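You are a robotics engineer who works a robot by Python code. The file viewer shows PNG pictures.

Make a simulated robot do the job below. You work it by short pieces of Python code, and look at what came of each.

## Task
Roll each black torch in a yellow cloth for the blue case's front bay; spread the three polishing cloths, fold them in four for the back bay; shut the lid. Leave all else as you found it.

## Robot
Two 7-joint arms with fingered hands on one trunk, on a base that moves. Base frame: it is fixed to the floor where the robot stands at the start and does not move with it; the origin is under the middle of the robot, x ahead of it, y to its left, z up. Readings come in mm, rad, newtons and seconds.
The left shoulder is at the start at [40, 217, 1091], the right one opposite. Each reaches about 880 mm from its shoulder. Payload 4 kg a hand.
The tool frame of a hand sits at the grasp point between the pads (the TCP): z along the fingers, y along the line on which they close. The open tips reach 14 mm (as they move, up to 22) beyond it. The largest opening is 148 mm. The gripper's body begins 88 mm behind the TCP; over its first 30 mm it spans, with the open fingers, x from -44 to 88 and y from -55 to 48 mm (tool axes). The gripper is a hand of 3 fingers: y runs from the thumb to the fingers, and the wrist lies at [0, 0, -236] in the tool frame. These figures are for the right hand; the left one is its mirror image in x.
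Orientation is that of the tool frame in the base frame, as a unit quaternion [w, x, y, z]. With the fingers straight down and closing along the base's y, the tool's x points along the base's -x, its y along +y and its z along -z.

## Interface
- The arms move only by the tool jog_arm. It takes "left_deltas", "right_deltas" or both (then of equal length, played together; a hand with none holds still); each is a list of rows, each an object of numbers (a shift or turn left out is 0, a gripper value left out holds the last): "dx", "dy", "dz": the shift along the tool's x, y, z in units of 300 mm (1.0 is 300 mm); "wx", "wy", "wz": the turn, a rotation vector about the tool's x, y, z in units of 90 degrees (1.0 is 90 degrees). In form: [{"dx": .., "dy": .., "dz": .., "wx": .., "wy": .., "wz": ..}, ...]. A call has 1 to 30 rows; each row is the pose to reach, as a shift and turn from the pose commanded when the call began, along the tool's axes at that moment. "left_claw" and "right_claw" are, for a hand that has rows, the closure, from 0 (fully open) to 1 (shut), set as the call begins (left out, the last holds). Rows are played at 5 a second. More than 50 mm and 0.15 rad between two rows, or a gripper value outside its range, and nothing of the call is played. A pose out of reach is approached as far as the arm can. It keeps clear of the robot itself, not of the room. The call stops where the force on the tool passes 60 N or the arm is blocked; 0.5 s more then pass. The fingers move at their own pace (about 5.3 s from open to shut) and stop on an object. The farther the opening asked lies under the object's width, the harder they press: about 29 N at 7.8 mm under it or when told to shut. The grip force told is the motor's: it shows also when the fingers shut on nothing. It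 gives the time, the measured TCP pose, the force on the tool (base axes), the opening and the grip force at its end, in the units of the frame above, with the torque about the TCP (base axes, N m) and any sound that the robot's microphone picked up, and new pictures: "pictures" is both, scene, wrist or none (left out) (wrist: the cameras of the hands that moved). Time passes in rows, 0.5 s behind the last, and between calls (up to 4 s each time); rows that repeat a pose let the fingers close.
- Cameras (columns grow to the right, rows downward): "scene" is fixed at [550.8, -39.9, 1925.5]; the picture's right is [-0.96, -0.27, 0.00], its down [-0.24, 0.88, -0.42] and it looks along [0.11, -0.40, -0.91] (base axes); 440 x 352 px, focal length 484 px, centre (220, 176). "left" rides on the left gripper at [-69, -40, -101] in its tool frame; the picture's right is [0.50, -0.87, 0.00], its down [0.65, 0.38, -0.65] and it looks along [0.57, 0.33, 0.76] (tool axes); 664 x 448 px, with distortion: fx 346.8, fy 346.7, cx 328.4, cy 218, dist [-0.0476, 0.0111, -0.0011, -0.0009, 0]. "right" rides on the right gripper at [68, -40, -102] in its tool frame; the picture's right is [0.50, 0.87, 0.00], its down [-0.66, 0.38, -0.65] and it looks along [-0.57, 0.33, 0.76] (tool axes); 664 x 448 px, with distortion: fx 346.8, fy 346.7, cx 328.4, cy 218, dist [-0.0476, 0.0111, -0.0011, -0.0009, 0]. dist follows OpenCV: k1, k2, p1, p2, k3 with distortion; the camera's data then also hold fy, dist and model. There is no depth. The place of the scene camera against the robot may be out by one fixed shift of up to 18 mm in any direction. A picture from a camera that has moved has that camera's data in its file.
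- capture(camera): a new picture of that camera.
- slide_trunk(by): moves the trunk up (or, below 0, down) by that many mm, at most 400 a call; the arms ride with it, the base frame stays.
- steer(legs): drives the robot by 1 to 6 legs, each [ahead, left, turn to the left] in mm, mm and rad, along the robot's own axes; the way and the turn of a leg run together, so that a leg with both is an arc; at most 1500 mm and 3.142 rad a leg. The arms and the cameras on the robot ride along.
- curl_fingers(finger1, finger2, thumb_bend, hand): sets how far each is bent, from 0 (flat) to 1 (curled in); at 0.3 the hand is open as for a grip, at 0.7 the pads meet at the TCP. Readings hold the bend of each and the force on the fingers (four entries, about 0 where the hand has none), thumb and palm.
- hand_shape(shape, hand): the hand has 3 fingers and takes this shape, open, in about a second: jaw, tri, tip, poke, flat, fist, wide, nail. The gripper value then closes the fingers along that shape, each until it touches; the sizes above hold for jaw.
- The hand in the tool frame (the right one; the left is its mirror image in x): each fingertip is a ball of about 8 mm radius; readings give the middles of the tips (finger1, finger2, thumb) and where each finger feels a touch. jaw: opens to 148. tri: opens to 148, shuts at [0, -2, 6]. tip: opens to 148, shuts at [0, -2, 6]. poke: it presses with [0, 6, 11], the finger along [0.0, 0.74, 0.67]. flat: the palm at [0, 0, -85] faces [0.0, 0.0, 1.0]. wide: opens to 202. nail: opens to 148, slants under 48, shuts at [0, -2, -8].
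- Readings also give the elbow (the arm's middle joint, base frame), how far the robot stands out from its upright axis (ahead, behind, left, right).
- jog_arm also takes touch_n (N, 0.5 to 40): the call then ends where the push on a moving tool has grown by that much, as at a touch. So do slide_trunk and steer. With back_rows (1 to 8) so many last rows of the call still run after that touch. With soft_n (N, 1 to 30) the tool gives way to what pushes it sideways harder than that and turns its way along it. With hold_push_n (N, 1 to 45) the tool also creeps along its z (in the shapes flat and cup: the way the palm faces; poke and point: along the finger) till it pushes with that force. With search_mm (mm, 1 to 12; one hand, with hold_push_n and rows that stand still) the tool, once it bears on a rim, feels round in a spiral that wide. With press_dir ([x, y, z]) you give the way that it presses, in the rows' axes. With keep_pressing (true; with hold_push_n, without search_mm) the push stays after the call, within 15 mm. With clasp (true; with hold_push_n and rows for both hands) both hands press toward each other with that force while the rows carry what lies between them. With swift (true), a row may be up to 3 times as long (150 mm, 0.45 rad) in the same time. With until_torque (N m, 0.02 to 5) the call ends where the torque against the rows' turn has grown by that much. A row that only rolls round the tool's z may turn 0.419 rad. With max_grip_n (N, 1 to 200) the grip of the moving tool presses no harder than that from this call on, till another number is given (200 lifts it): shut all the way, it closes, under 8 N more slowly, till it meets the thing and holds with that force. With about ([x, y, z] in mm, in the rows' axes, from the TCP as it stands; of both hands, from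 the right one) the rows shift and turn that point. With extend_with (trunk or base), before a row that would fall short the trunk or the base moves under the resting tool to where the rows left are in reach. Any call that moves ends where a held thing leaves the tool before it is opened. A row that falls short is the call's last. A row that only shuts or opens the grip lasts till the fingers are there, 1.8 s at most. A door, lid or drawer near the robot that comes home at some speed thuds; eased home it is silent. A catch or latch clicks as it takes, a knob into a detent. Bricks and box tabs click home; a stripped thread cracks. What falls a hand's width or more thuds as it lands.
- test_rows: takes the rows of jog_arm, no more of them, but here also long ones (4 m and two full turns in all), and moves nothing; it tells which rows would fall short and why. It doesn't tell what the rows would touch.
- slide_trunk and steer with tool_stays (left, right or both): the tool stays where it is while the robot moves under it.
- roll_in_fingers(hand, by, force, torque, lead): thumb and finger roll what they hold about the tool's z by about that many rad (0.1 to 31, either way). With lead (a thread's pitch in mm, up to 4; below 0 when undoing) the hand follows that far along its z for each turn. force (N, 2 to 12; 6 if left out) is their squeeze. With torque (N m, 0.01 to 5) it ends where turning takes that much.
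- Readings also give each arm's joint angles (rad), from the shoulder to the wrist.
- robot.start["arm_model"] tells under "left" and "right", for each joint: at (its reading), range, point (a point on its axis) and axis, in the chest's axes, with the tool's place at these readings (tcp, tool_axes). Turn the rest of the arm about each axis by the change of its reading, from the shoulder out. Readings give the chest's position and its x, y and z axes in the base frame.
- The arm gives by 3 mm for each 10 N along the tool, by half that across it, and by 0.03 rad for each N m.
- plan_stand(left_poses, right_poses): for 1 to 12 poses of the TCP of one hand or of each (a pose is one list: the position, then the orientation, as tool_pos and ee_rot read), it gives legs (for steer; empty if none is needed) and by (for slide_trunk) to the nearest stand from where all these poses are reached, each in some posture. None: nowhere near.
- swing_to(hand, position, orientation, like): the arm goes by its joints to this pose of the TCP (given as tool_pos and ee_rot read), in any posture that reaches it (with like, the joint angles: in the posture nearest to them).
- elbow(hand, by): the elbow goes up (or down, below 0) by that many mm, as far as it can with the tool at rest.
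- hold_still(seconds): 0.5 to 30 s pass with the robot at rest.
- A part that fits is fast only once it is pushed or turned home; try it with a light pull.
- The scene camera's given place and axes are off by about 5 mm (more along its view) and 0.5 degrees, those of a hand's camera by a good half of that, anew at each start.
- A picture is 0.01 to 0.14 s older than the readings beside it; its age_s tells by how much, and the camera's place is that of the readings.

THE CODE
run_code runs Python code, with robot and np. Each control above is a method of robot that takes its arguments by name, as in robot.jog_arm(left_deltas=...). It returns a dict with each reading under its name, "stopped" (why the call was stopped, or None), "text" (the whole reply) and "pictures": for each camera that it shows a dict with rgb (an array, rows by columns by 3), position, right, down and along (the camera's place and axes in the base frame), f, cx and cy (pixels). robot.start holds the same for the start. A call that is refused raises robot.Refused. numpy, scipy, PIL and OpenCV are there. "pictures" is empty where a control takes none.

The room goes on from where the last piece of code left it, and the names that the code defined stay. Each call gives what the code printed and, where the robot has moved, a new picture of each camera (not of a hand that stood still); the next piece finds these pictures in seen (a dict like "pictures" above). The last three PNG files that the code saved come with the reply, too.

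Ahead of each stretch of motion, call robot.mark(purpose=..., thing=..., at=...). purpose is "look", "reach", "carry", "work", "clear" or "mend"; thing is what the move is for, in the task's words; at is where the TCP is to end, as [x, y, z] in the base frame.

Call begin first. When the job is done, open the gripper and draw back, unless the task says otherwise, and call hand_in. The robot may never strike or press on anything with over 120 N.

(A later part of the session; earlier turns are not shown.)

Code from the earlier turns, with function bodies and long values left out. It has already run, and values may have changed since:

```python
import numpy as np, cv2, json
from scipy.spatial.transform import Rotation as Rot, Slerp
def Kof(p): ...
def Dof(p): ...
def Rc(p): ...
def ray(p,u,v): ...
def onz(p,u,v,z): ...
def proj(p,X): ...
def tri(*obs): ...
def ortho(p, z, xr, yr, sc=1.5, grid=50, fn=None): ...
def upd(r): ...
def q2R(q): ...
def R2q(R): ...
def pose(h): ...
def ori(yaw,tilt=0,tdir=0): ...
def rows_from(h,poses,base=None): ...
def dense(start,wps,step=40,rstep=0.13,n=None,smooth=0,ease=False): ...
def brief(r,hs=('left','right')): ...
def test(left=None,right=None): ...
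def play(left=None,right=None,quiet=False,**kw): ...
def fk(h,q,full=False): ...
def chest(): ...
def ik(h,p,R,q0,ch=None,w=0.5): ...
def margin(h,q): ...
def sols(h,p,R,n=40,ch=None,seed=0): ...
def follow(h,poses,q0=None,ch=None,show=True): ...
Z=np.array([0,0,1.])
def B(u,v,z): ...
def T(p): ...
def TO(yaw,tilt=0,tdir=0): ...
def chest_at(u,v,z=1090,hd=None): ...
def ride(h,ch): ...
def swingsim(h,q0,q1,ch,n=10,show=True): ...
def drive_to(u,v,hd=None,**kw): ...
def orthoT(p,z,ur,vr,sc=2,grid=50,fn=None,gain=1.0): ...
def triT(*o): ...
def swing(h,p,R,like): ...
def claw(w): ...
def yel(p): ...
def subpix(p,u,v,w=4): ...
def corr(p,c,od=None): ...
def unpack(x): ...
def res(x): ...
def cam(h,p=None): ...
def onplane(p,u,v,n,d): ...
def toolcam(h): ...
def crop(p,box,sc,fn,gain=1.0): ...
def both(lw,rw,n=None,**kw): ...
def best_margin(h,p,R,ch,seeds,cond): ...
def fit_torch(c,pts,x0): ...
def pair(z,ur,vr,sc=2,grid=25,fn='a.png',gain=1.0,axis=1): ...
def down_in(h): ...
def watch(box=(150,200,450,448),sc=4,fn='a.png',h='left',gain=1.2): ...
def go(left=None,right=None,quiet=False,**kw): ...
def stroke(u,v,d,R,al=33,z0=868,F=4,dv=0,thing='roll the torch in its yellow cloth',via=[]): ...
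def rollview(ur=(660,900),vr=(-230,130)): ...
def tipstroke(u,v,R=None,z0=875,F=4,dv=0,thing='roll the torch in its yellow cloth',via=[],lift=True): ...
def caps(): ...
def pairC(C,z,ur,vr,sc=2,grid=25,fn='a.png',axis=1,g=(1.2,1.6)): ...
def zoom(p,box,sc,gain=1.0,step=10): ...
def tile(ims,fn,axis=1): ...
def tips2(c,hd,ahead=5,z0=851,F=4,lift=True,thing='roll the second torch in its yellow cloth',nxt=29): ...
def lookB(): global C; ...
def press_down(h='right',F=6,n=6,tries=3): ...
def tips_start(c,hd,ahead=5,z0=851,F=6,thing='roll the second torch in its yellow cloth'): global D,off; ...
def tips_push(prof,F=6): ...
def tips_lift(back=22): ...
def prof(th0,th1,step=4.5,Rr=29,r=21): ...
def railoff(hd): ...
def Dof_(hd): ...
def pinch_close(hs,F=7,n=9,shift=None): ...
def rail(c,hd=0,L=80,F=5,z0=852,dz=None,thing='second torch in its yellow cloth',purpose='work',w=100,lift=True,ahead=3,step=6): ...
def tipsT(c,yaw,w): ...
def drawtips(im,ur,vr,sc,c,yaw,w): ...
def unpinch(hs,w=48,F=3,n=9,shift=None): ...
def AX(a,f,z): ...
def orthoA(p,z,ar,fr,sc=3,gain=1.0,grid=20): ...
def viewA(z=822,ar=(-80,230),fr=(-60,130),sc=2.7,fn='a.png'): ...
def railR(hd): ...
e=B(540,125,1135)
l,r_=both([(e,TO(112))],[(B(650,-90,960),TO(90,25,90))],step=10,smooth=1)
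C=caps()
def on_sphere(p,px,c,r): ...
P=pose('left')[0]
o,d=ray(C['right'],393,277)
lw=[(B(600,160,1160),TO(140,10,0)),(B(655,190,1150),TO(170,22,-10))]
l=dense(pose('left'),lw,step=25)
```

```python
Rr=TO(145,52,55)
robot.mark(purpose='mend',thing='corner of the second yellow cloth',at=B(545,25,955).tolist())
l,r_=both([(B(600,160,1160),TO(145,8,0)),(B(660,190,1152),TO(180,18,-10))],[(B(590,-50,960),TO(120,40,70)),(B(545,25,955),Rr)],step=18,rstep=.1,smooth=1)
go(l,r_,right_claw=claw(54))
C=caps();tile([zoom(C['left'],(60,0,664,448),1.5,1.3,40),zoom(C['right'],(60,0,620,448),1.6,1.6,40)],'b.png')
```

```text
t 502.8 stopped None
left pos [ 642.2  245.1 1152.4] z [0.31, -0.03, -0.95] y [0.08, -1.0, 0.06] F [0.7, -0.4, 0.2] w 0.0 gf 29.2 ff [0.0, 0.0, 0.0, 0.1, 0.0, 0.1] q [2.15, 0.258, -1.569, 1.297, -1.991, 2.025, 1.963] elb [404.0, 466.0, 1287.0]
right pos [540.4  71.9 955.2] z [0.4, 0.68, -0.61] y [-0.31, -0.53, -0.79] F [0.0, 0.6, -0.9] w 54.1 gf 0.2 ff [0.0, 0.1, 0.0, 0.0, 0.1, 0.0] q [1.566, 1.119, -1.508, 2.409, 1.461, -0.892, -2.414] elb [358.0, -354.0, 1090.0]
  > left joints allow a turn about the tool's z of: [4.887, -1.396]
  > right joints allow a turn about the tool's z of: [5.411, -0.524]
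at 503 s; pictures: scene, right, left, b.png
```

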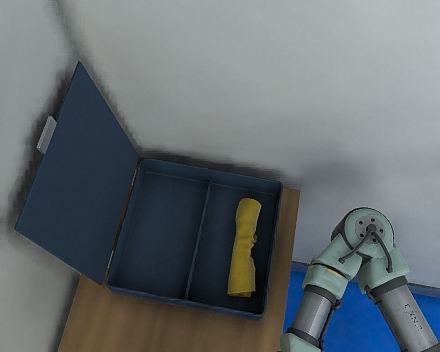

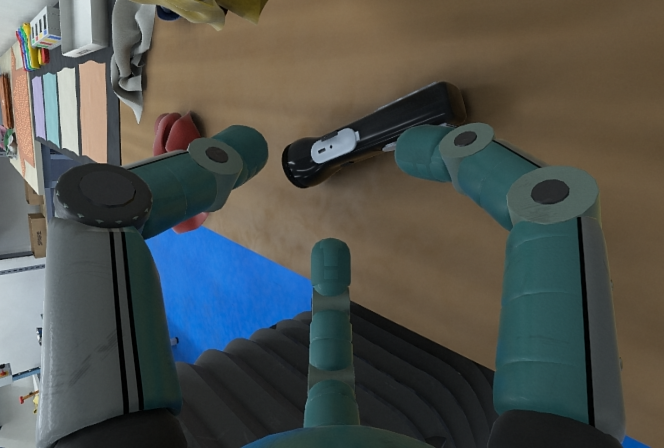

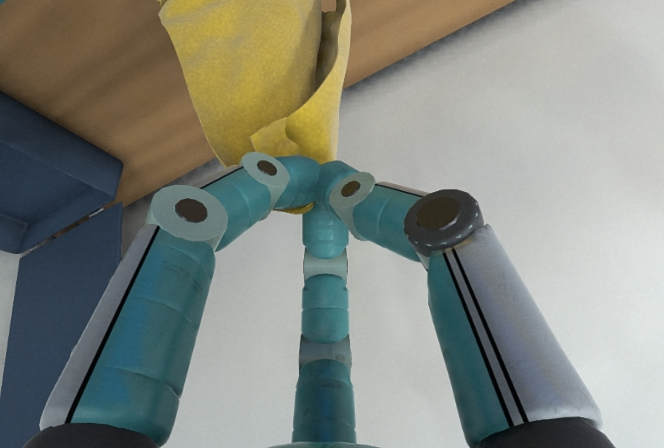

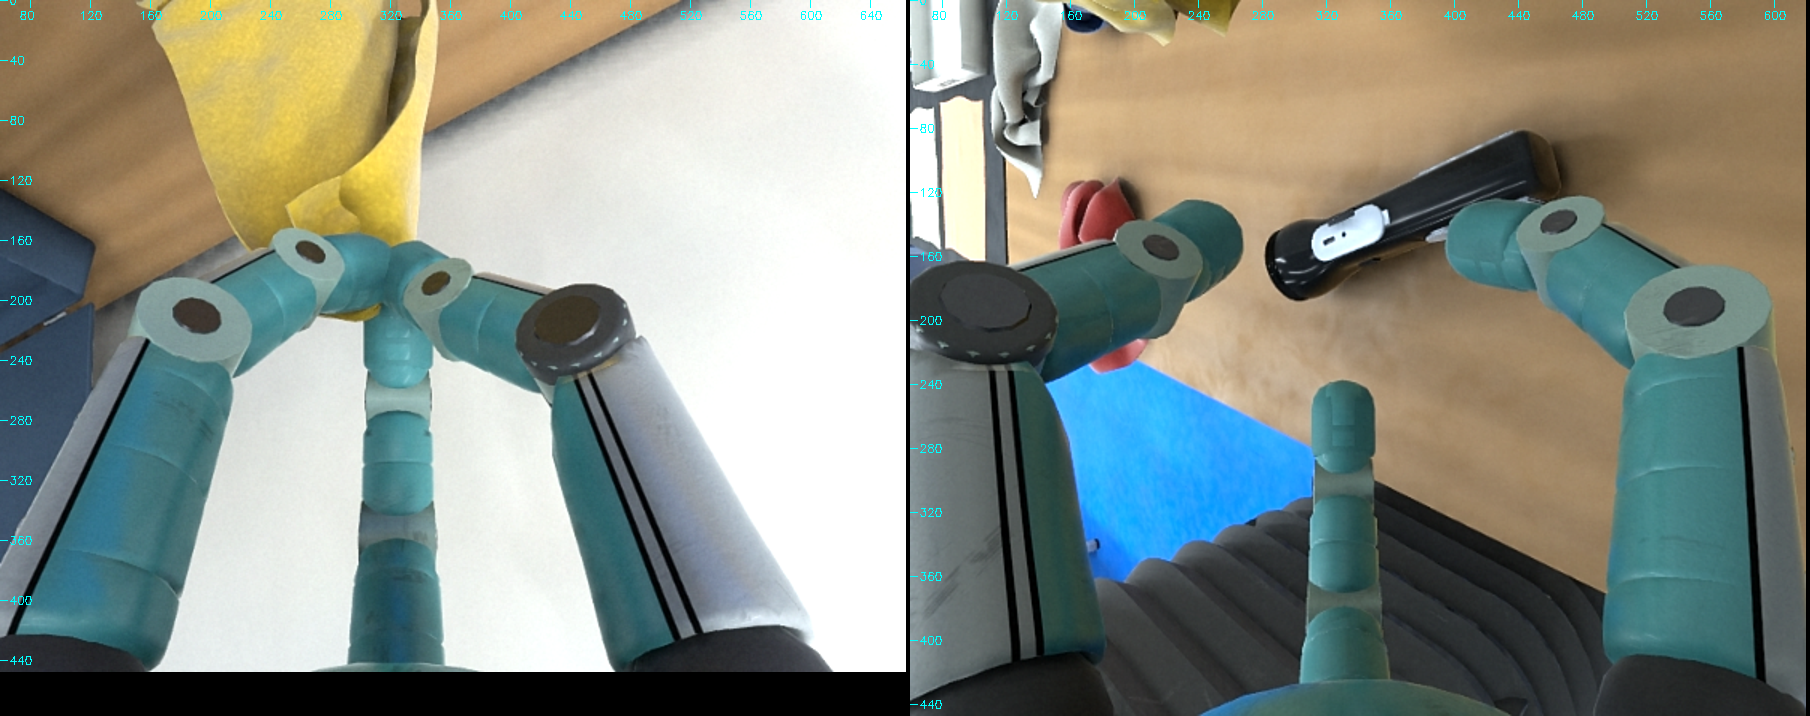

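```python
P=pose('left')[0]
for r in (200,220,240): print(r,on_sphere(C['left'],(155,5),P,r))
print(triT((C['left'],155,5),(C['right'],224,28)),triT((C['left'],155,5),(C['right'],257,22)))
tile([zoom(C['left'],(130,0,370,120),3.5,1.0,20),zoom(C['right'],(110,0,290,60),5,1.8,20)],'a.png')
```

```text
200 [626.7 101.5 976.2]
220 [631.1  91.5 957.8]
240 [635.6  81.7 939.5]
(array([620.5,  96.6, 962.9]), [9.2, 9.2]) (array([624.8,  89.4, 949.7]), [8.2, 8.2])
at 503 s; pictures: a.png
```

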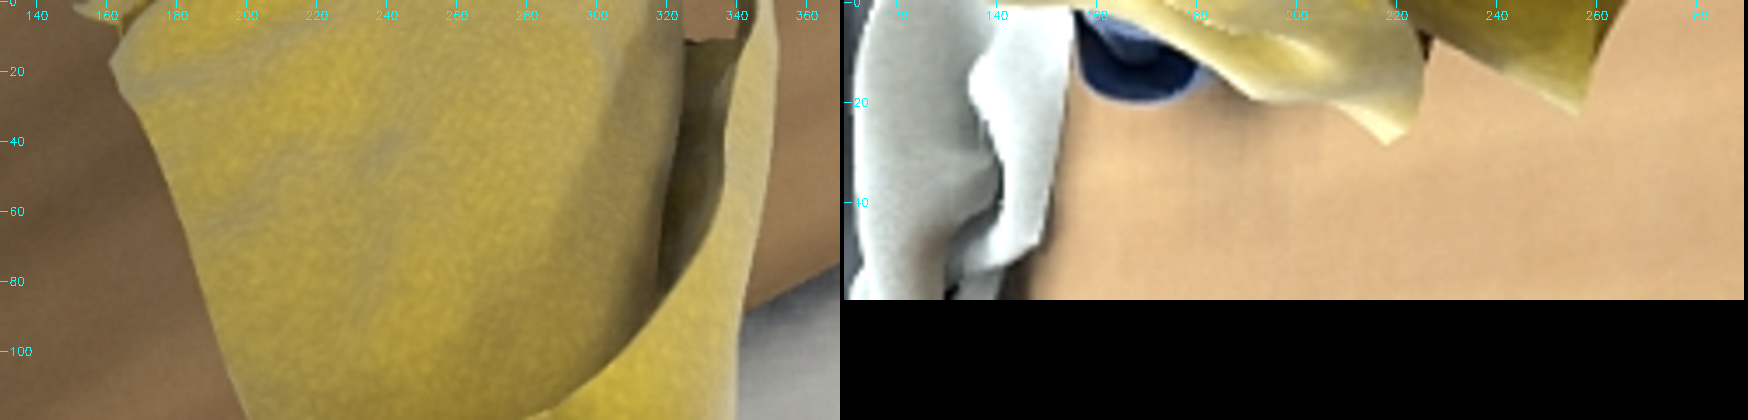

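```python
Rr=TO(135,62,45);ax=Rr.apply([0,0,1.]);e=B(622,98,965)-ax*58
robot.mark(purpose='mend',thing='corner of the second yellow cloth',at=e.tolist())
C0=C
go(right=dense(pose('right'),[(e,Rr)],step=16))
C=caps();tile([zoom(C['left'],(60,0,400,200),2.4,1.0,20),zoom(C['right'],(100,0,520,300),2.2,1.6,20)],'b.png')
```

```text
t 504.4 stopped None
right pos [578.7 111.  992.2] z [0.57, 0.67, -0.47] y [-0.31, -0.36, -0.88] F [0.2, 1.1, -1.3] w 54.1 gf 0.1 ff [0.0, 0.1, 0.2, 0.1, 0.1, 0.0] q [1.496, 0.981, -1.407, 2.419, 1.103, -1.005, -1.951] elb [397.0, -322.0, 1077.0]
  > right joints allow a turn about the tool's z of: [5.061, -2.094]
at 504 s; pictures: scene, right, b.png
```

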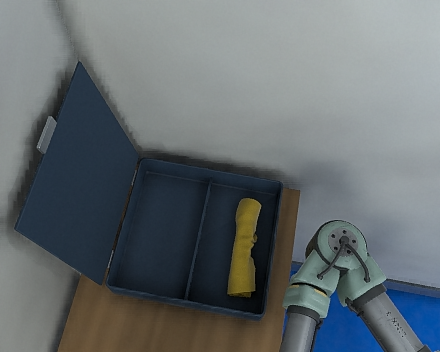

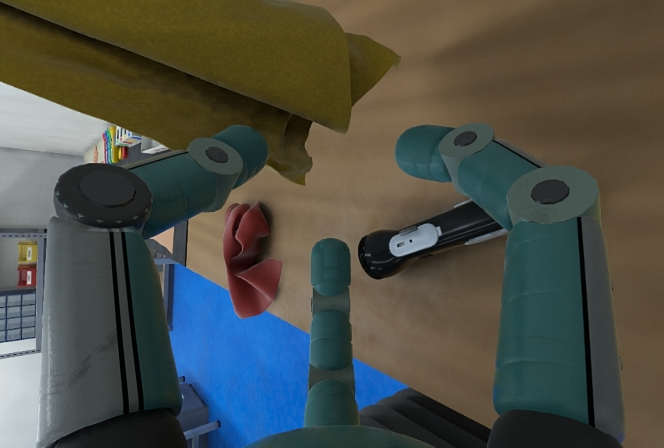

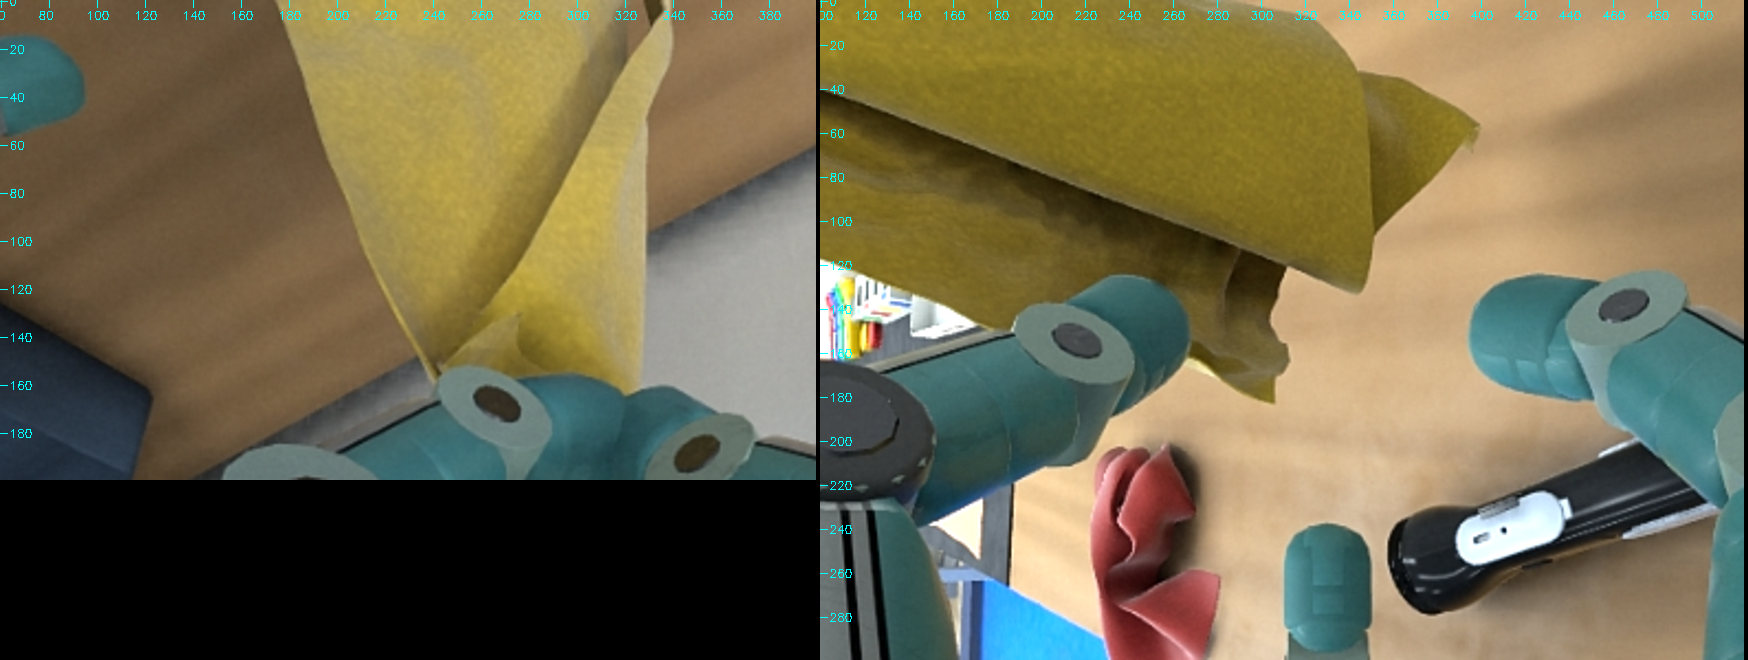

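```python
C=caps();tile([zoom(C['left'],(60,0,400,200),2.4,1.0,20),zoom(C['right'],(100,0,520,300),2.2,1.6,20)],'b.png')
P=pose('left')[0]
o,d=ray(C['right'],306,183)
for t in (150,175,200,225,250,275): X=o+d*t;print(t,np.round(T(X)),round(np.linalg.norm(X-P)),np.round(proj(C['left'],X)[0]))
o,d=ray(C['right'],346,132)
for t in (150,175,200,225,250): X=o+d*t;print(t,np.round(T(X)),round(np.linalg.norm(X-P)),np.round(proj(C['left'],X)[0]))
```

```text
150 [594.  83. 989.] 207 [ 82. -14.]
175 [595. 103. 974.] 209 [112. -43.]
200 [596. 123. 959.] 214 [141. -72.]
225 [598. 143. 944.] 222 [ 170. -100.]
250 [599. 163. 930.] 232 [ 199. -127.]
275 [601. 183. 915.] 245 [ 227. -154.]
150 [616.  70. 979.] 215 [109.  20.]
175 [621.  88. 962.] 219 [138.  -1.]
200 [626. 107. 946.] 225 [166. -21.]
225 [631. 125. 929.] 234 [193. -40.]
250 [637. 143. 913.] 245 [219. -57.]
at 507 s; pictures: b.png
```

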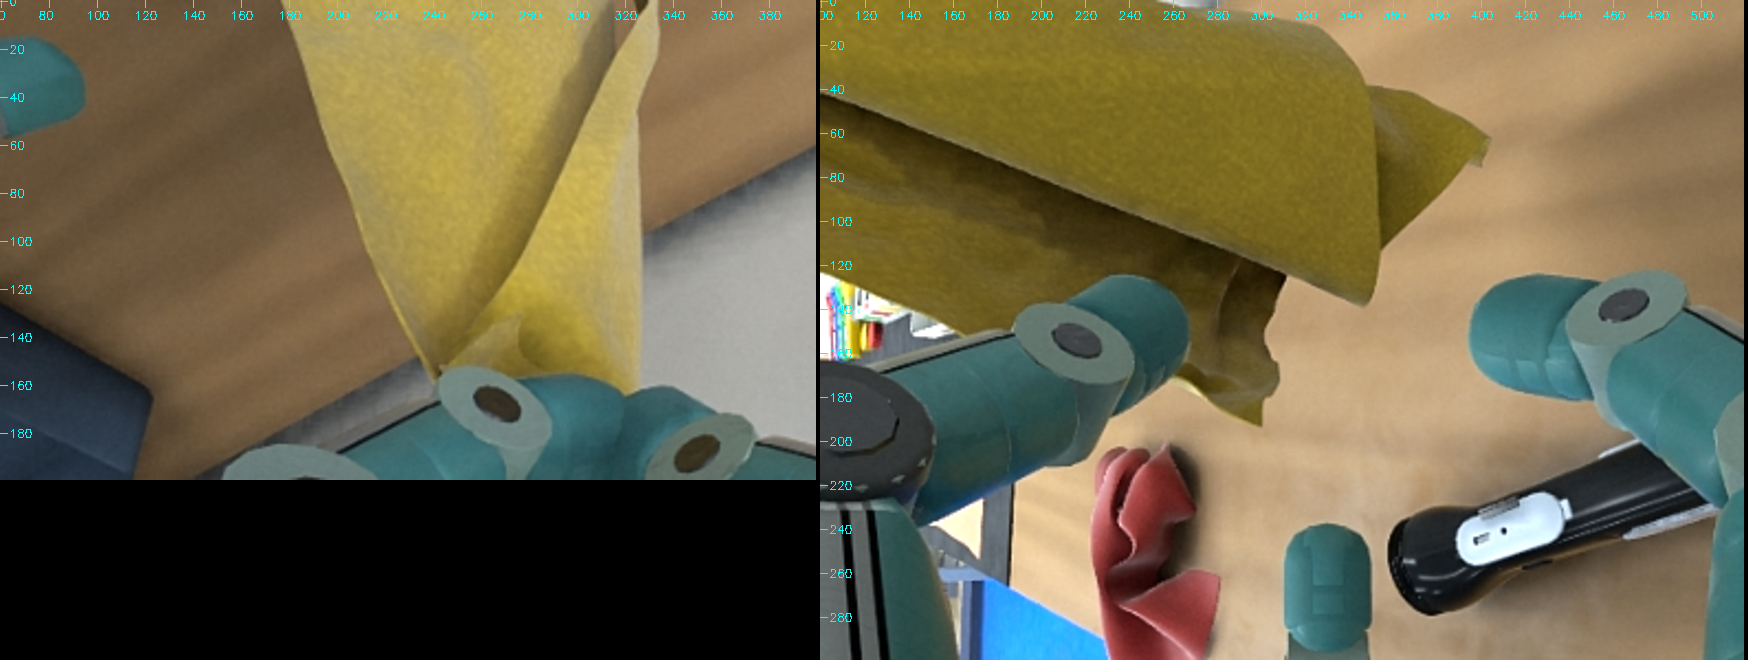

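```python
C0=C
Rr=TO(105,58,15)*Rot.from_euler('z',np.radians(60));ax=Rr.apply([0,0,1.]);tg=B(598,137,961);e=tg-ax*48
rows=dense(pose('right'),[(e,Rr)],step=16);test(right=rows+dense((e,Rr),[(tg,Rr)]))
robot.mark(purpose='mend',thing='corner of the second yellow cloth',at=tg.tolist())
go(right=rows,right_claw=claw(48))
C=caps();tile([zoom(C['left'],(60,0,400,200),2.4,1.0,20),zoom(C['right'],(100,0,520,300),2.2,1.6,20)],'b.png')
```

```text
right hand would fall short: row 4, 5, 6, 7, 8, 9, 10, 11, 12 (row 4: joint 4 at its end (1 is at the shoulder); short by 7.0 mm and 0.122 rad; another posture of the arm reaches the last pose; with extend_with the robot looks for a place from which the rows are in reach)
right fingertips at the last pose, as now bent (base frame): [[573.0, 183.0, 928.0], [588.0, 220.0, 973.0], [609.0, 164.0, 973.0]]
t 508.0 stopped None
right pos [571.4 128.6 990.8] z [0.67, 0.59, -0.44] y [-0.5, -0.07, -0.86] F [-0.3, 1.1, -1.4] w 47.6 gf 0.0 ff [0.1, 0.1, 0.0, 0.0, 0.0, 0.1] q [1.421, 0.848, -1.351, 2.525, 0.991, -1.375, -1.292] elb [428.0, -287.0, 1057.0]
  > right hand out of reach, approached as far as the arm can: row 4 (row 4: joint 4 at its end (1 is at the shoulder); short by 7.0 mm and 0.122 rad)
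  > right joints allow a turn about the tool's z of: [4.538, -2.618]
at 508 s; pictures: scene, right, b.png
```

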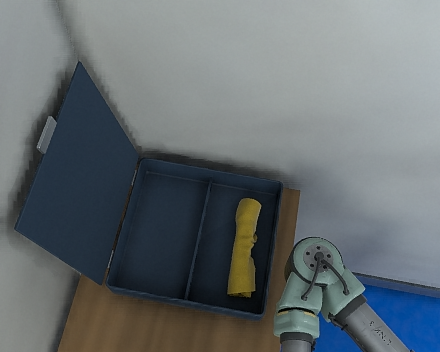

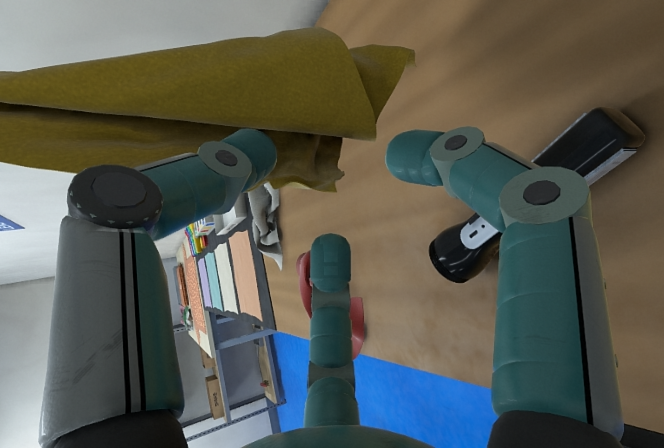

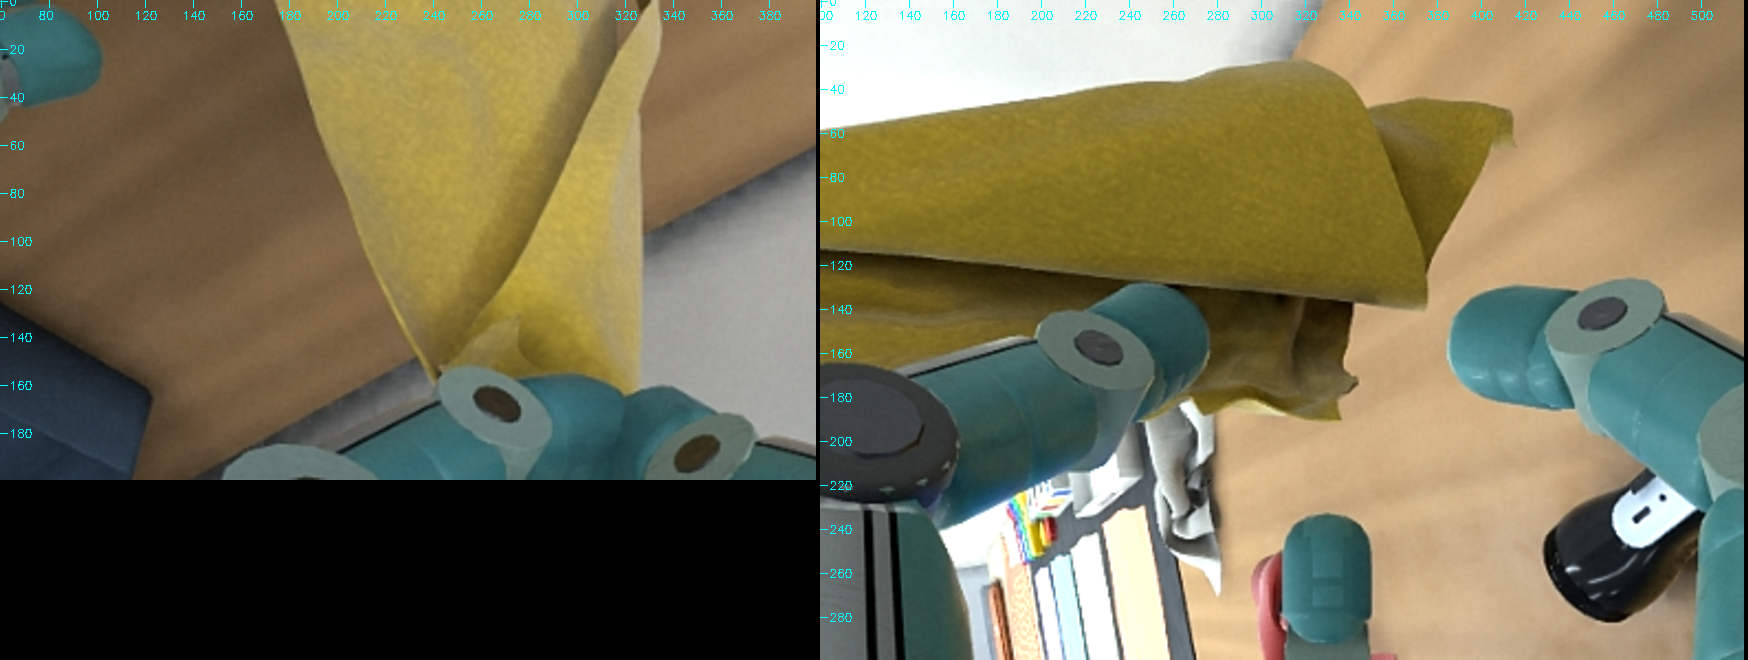

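```python
print('corner',triT((C0['right'],300,193),(C['right'],335.5,190)))
print('lump',triT((C0['right'],308,169),(C['right'],343,173)))
print('fold',triT((C0['right'],349,138),(C['right'],375,140)))
print('notch',triT((C0['right'],311,125),(C['right'],342,138)))
print('edge',triT((C0['right'],262,171),(C['right'],268,181)))
p,R=pose('right');print(T(p),np.round(R.as_matrix(),2))
```

```text
corner (array([590.6, 111.3, 969.9]), [1.1, 1.1])
lump (array([607. , 139.8, 944.9]), [0.7, 0.7])
fold (array([634.1, 151.7, 903.2]), [1.8, 1.8])
notch (array([648.5, 187.8, 908.8]), [1.1, 1.1])
edge (array([ 595.3,   92.5, 1006.9]), [2.6, 2.6])
[580.3  79.6 990.8] [[ 0.5 -0.5  0.7]
 [-0.8 -0.1  0.6]
 [-0.2 -0.9 -0.4]]
at 508 s; pictures: none, as the robot has not moved
```

```python
C=caps();P=pose('left')[0]
tile([zoom(C['left'],(130,0,280,170),4,1.0,20),zoom(C['right'],(220,100,400,220),5.5,2.0,10)],'b.png')
for px in ((335.5,190),(268,181),(100,163)):
    o,d=ray(C['right'],*px);print(px)
    for t in (150,175,200,225,250): X=o+d*t;print('  ',t,np.round(T(X)),round(np.linalg.norm(X-P)),np.round(proj(C['left'],X)[0]))
```

```text
(335.5, 190)
   150 [587.  94. 979.] 211 [ 88. -42.]
   175 [592. 115. 966.] 212 [124. -66.]
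   200 [597. 136. 954.] 215 [158. -88.]
   225 [601. 157. 941.] 221 [ 192. -110.]
   250 [606. 178. 929.] 230 [ 226. -131.]
(268, 181)
   150 [ 596.  104. 1005.] 183 [103. -17.]
   175 [602. 126. 996.] 178 [143. -38.]
   200 [609. 149. 988.] 177 [183. -59.]
   225 [615. 172. 980.] 179 [223. -79.]
   250 [621. 195. 972.] 185 [263. -99.]
(100, 163)
   150 [ 609.  108. 1065.] 130 [103.  62.]
   175 [ 617.  131. 1067.] 112 [151.  53.]
   200 [ 626.  155. 1069.] 97 [201.  43.]
   225 [ 634.  178. 1071.] 86 [253.  32.]
   250 [ 642.  202. 1072.] 83 [308.  22.]
at 508 s; pictures: b.png
```

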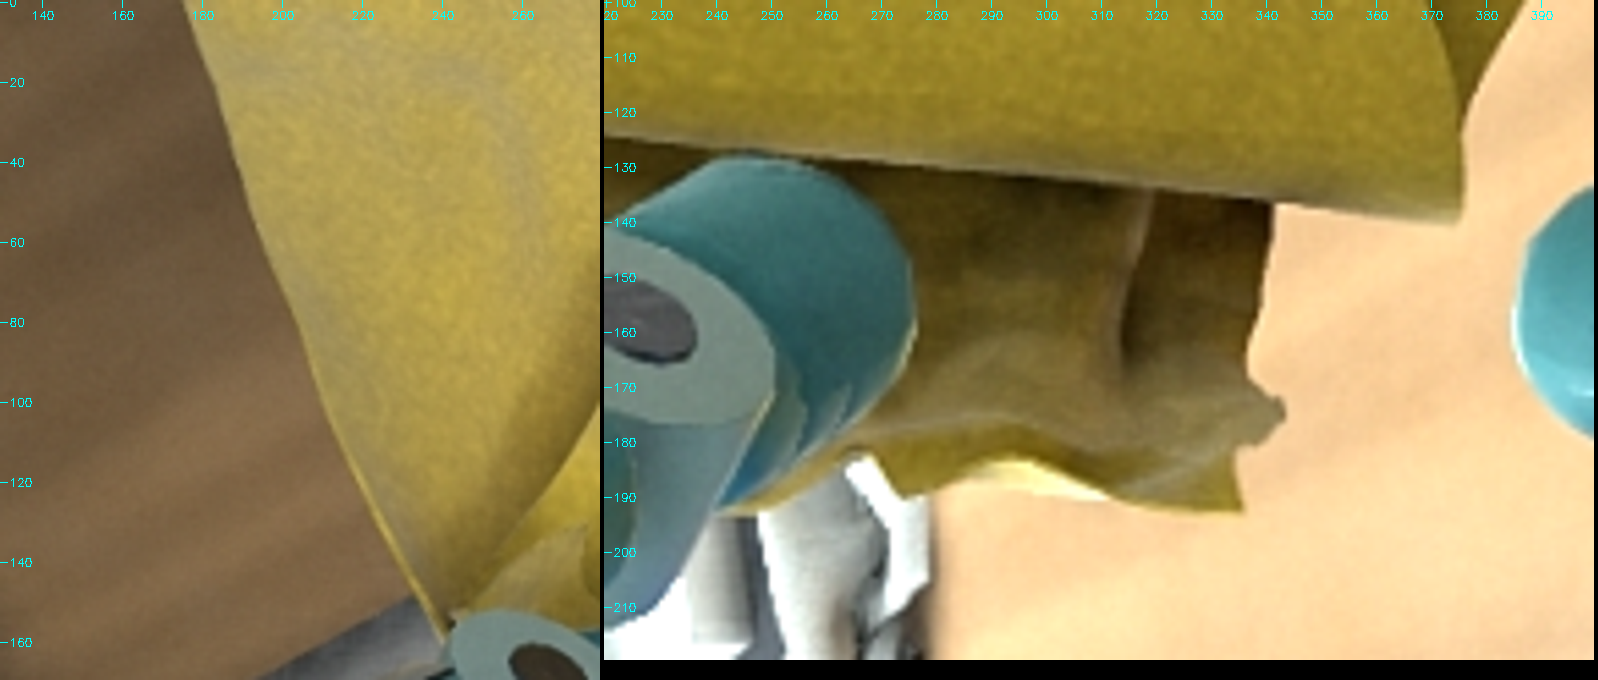

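```python
p,R=pose('right');Rr=R*Rot.from_euler('z',np.radians(38));ax=Rr.apply([0,0,1.]);tg=B(600,127,966)
rows=dense((p,R),[(tg-ax*32,R*Rot.from_euler('z',np.radians(30))),(tg,Rr)],step=12,smooth=1);r=test(right=rows)
if 'every row' in r['text']:
    go(right=rows)
    C=caps();tile([zoom(C['left'],(60,0,400,200),2.4,1.0,20),zoom(C['right'],(100,0,520,300),2.2,1.6,20)],'b.png')
```

```text
every row is in reach
right fingertips at the last pose, as now bent (base frame): [[583.0, 170.0, 935.0], [576.0, 207.0, 975.0], [614.0, 167.0, 980.0]]
t 510.1 stopped None
right pos [586.6 177.6 965.8] z [0.67, 0.6, -0.44] y [-0.73, 0.43, -0.52] F [-0.1, 1.3, -1.2] w 47.6 gf 0.0 ff [0.0, 0.0, 0.2, 0.0, 0.0, 0.0] q [1.264, 0.663, -1.267, 2.424, 0.951, -1.499, -0.658] elb [456.0, -232.0, 1005.0]
  > right joints allow a turn about the tool's z of: [4.363, -3.491]
at 510 s; pictures: scene, right, b.png
```

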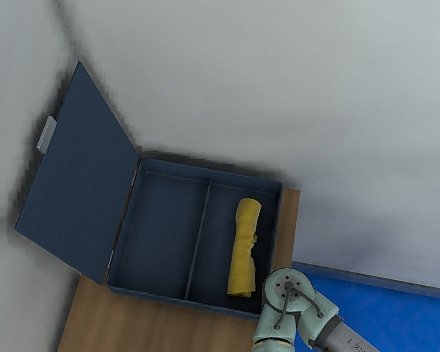

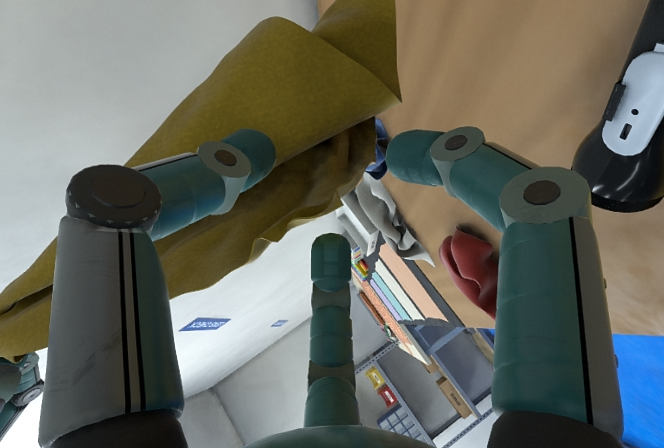

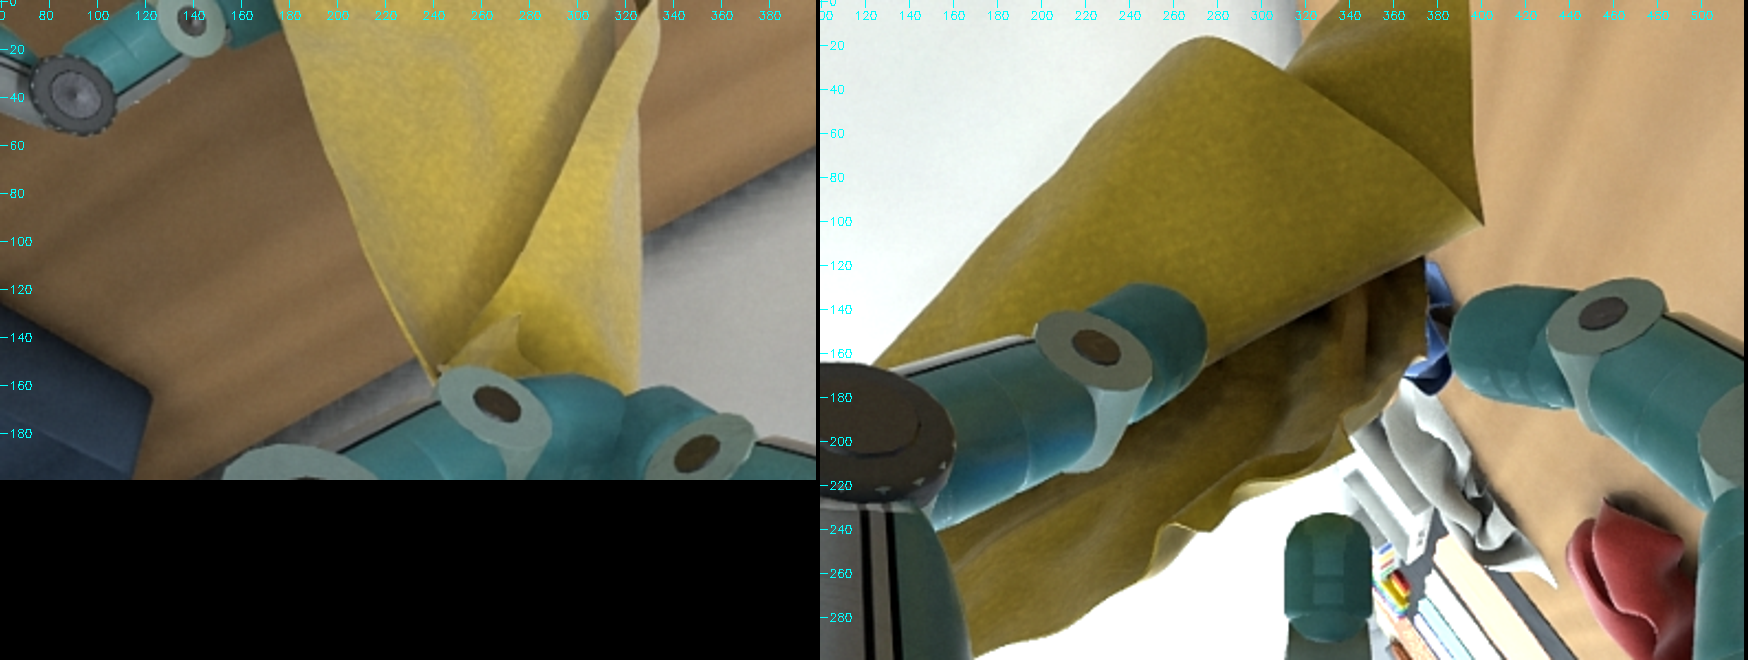

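```python
tile([zoom(C['right'],(240,130,400,260),6,2.0,10)],'b.png')
for px in ((342,204),(336,190)):
    X,e=tri((C0['right'],300,193),(C['right'],*px));p,R=pose('right');print(T(X),e,R.inv().apply(X-p))
X,e=tri((C0['right'],262,171),(C['right'],259,237));print(T(X),e,R.inv().apply(X-p))
X,e=tri((C0['right'],349,138),(C['right'],401,101));print(T(X),e,R.inv().apply(X-p))
```

```text
[591.6 118.3 965.1] [1.5, 1.5] [  6.1   1.5 -10.2]
[593.4 114.4 965.9] [4.0, 4.0] [  8.3  -2.1 -11.3]
[598.7 112.8 993.7] [0.5, 0.5] [-10.5 -21.1 -20.7]
[633.4 154.3 901.4] [2.9, 2.9] [30.4 23.7 67.4]
at 510 s; pictures: b.png
```

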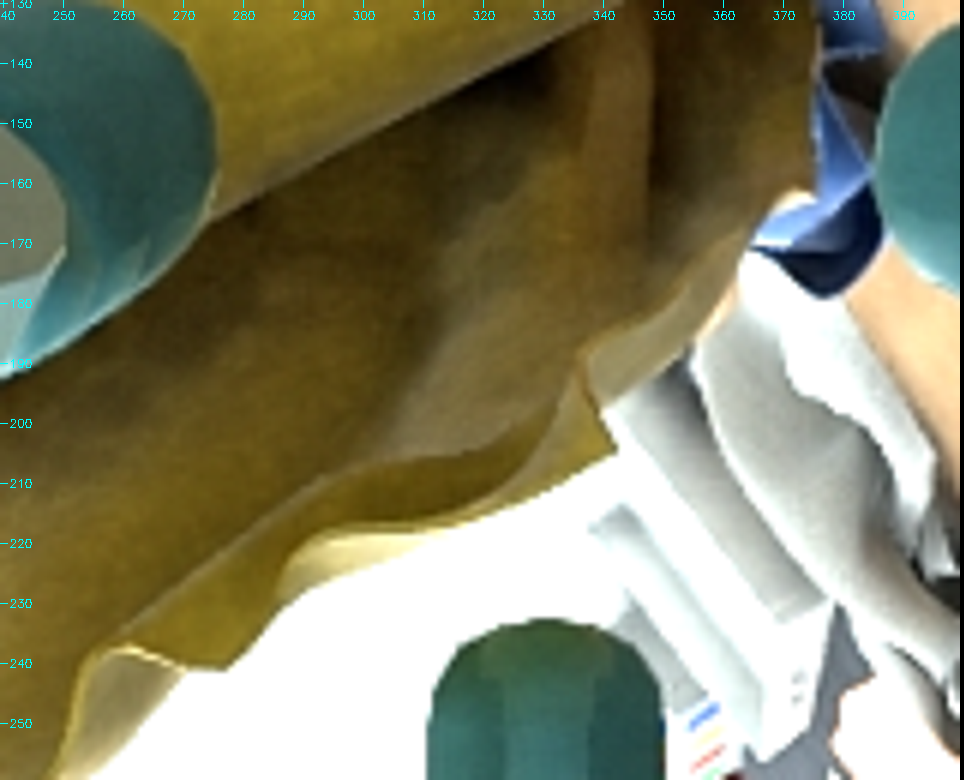

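```python
p,R=pose('right')
play(right=[(p+Z*3,R)]*9,right_claw=1.0,max_grip_n=200)
C=caps();tile([zoom(C['left'],(60,0,400,200),2.4,1.0,20),zoom(C['right'],(100,0,520,300),2.2,1.6,20)],'b.png')
```

```text
t 512.5 stopped None
right pos [587.  178.  968.5] z [0.67, 0.6, -0.44] y [-0.73, 0.43, -0.52] F [-0.4, 1.4, -1.5] w 0.0 gf 26.3 ff [0.1, 0.0, 0.0, 0.0, 0.0, 0.1] q [1.271, 0.661, -1.264, 2.423, 0.962, -1.501, -0.656] elb [457.0, -231.0, 1008.0]
  > right joints allow a turn about the tool's z of: [4.189, -3.491]
at 513 s; pictures: scene, right, b.png
```

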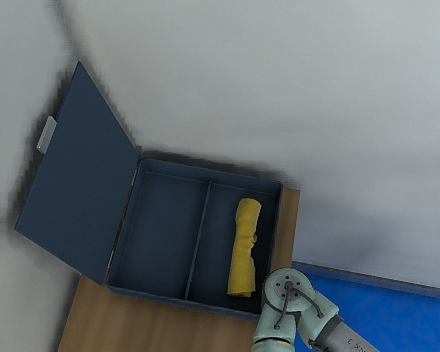

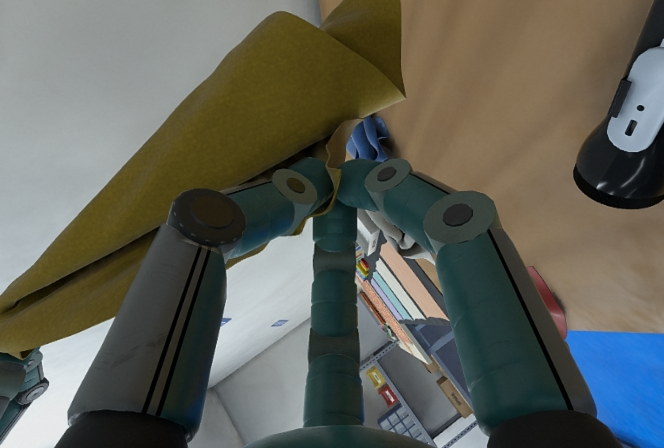

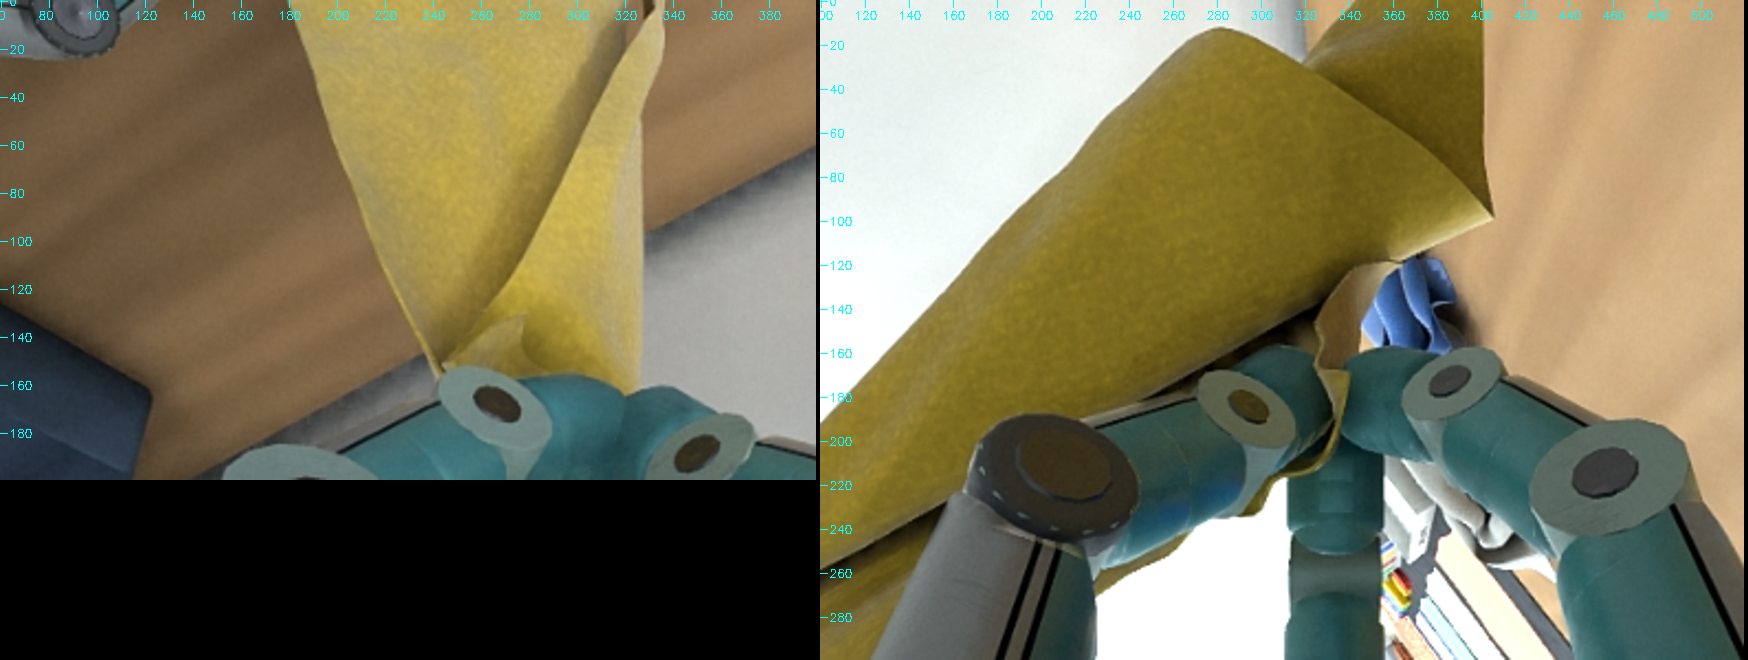

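```python
def spread_rows(pl1,Rl1,pr1,Rr1,n,dmax=None,bump=0):
    """both hands to new poses, the line between them turning with its length blended"""
    (pl0,Rl0),(pr0,Rr0)=pose('left'),pose('right');d0,d1=pl0-pr0,pl1-pr1;L0,L1=np.linalg.norm(d0),np.linalg.norm(d1)
    sl=Slerp([0,1],Rot.concatenate([Rl0,Rl1]));sr=Slerp([0,1],Rot.concatenate([Rr0,Rr1]));l=[];r=[]
    for k in range(1,n+1):
        t=k/n;t=t-0.6*np.sin(2*np.pi*t)/(2*np.pi);m=(pl0+pr0)/2*(1-t)+(pl1+pr1)/2*t+Z*bump*np.sin(np.pi*t)
        d=d0/L0*(1-t)+d1/L1*t;d=d/np.linalg.norm(d)*(L0*(1-t)+L1*t-8*np.sin(np.pi*t))
        l.append((m+d/2,sl(t)));r.append((m-d/2,sr(t)))
    return l,r
A0=np.array([570,114.]);ea=np.array([-.387,.922]);fa=np.array([.922,.387])
l,r_=spread_rows(AX(99,42,1070),TO(180,5,0),AX(-99,42,1070),TO(110,18,40),16,bump=15)
r=test(l,r_);follow('right',r_[::4]+[r_[-1]])
if 'every row' in r['text']:
    robot.mark(purpose='mend',thing='second yellow cloth',at=r_[-1][0].tolist())
    go(l,r_)
    C=caps();tile([zoom(C['left'],(0,0,664,448),1.3,1.2,40),zoom(C['right'],(0,0,664,448),1.3,1.6,40)],'b.png')
```

```text
every row is in reach
left fingertips at the last pose, as now bent (base frame): [[544.0, 264.0, 1064.0], [558.0, 266.0, 1067.0], [549.0, 273.0, 1064.0]]
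right fingertips at the last pose, as now bent (base frame): [[639.0, 90.0, 1063.0], [637.0, 100.0, 1064.0], [650.0, 98.0, 1065.0]]
[588.0, 175.0, 971.0] [1.29, 0.68, -1.27, 2.4, 1.0, -1.47, -0.7] 0.0 0.0 [456.0, -236.0, 1014.0]
[598.0, 152.0, 990.0] [1.48, 0.75, -1.3, 2.3, 1.33, -1.36, -0.98] 0.0 0.0 [452.0, -256.0, 1072.0]
[624.0, 111.0, 1035.0] [1.78, 0.73, -1.39, 1.97, 1.95, -1.47, -1.53] 0.0 0.0 [449.0, -252.0, 1155.0]
[639.0, 96.0, 1064.0] [1.93, 0.6, -1.49, 1.67, 2.3, -1.75, -1.78] 0.0 0.0 [458.0, -210.0, 1205.0]
[641.0, 94.0, 1070.0] [1.97, 0.55, -1.52, 1.59, 2.39, -1.84, -1.83] 0.0 0.0 [461.0, -193.0, 1217.0]
t 520.9 stopped None
left pos [ 548.9  269.6 1070.3] z [0.09, 0.01, -1.0] y [0.08, -1.0, -0.0] F [0.0, 0.3, 0.0] w 0.0 gf 29.5 ff [0.0, 0.1, 0.0, 0.0, 0.0, 0.1] q [2.035, 0.398, -1.525, 1.677, -1.941, 2.128, 2.149] elb [409.0, 516.0, 1248.0]
right pos [ 641.    93.6 1070.1] z [0.22, 0.22, -0.95] y [-0.88, -0.38, -0.29] F [-0.3, -0.1, -0.9] w 0.0 gf 29.1 ff [0.1, 0.0, 0.0, 0.0, 0.1, 0.0] q [1.932, 0.552, -1.452, 1.609, 2.382, -1.904, -1.766] elb [463.0, -195.0, 1209.0]
  > left joints allow a turn about the tool's z of: [5.061, -1.222]
  > right joints allow a turn about the tool's z of: [5.585, -1.745]
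at 521 s; pictures: scene, right, left, b.png
```

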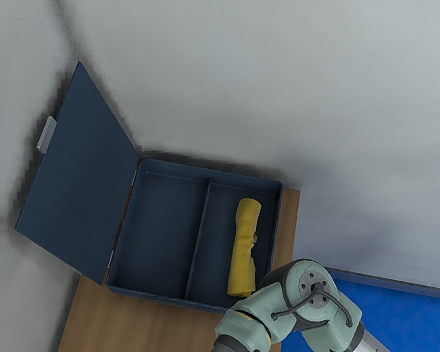

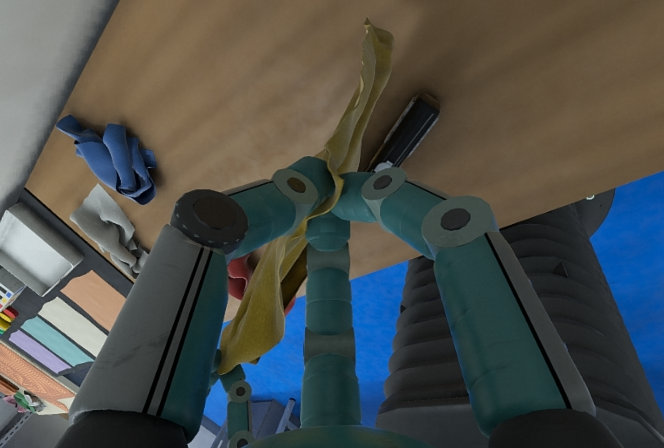

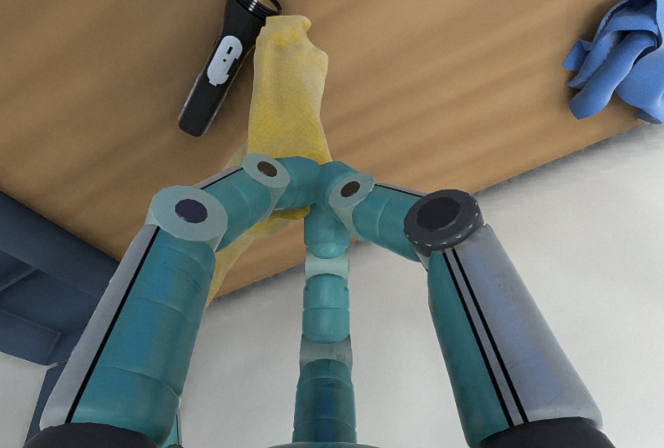

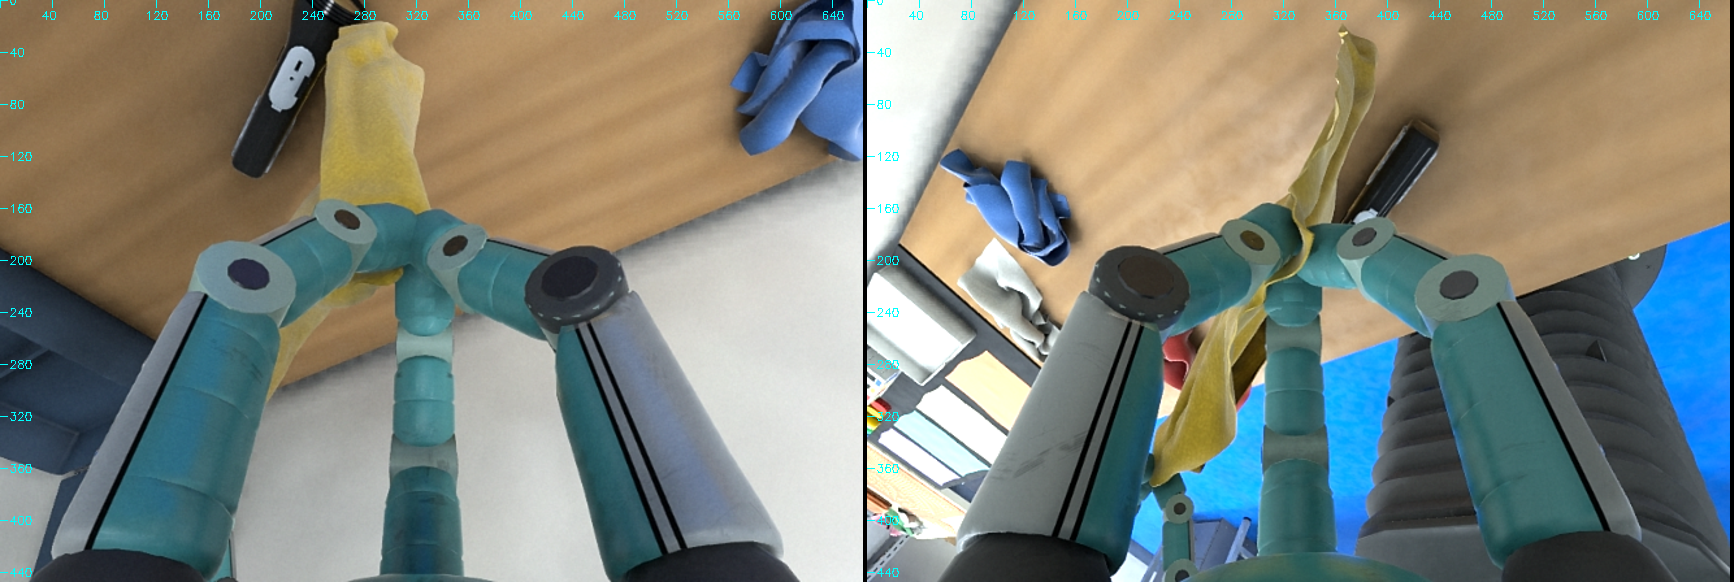

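```python
l,r_=spread_rows(AX(96,36,1062),TO(232,4,0),AX(-112,36,1058),TO(100,14,60),11)
r=test(l,r_)
if 'every row' in r['text']:
    go(l,r_)
    C=caps();tile([zoom(C['left'],(0,0,664,448),1.3,1.2,40),zoom(C['right'],(0,0,664,448),1.3,1.6,40)],'b.png')
```

```text
every row is in reach
left fingertips at the last pose, as now bent (base frame): [[547.0, 256.0, 1056.0], [553.0, 269.0, 1059.0], [544.0, 265.0, 1056.0]]
right fingertips at the last pose, as now bent (base frame): [[639.0, 77.0, 1053.0], [640.0, 87.0, 1052.0], [651.0, 83.0, 1051.0]]
t 525.8 stopped None
left pos [ 545.9  263.3 1061.5] z [0.07, 0.01, -1.0] y [0.84, -0.54, 0.05] F [-0.1, 0.0, -0.3] w 0.0 gf 29.1 ff [0.1, 0.0, 0.0, 0.0, 0.1, 0.1] q [1.941, 0.377, -1.412, 1.681, -2.079, 2.265, 3.026] elb [424.0, 510.0, 1222.0]
right pos [ 642.6   78.5 1058.3] z [0.11, 0.22, -0.97] y [-0.96, -0.24, -0.16] F [-0.7, 0.8, -0.5] w 0.0 gf 28.8 ff [0.0, 0.0, 0.1, 0.2, 0.0, 0.0] q [1.937, 0.552, -1.513, 1.51, 2.505, -1.936, -1.686] elb [463.0, -195.0, 1210.0]
  > left joints allow a turn about the tool's z of: [6.109, -0.349]
  > right joints allow a turn about the tool's z of: [5.236, -1.92]
at 526 s; pictures: scene, right, left, b.png
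```

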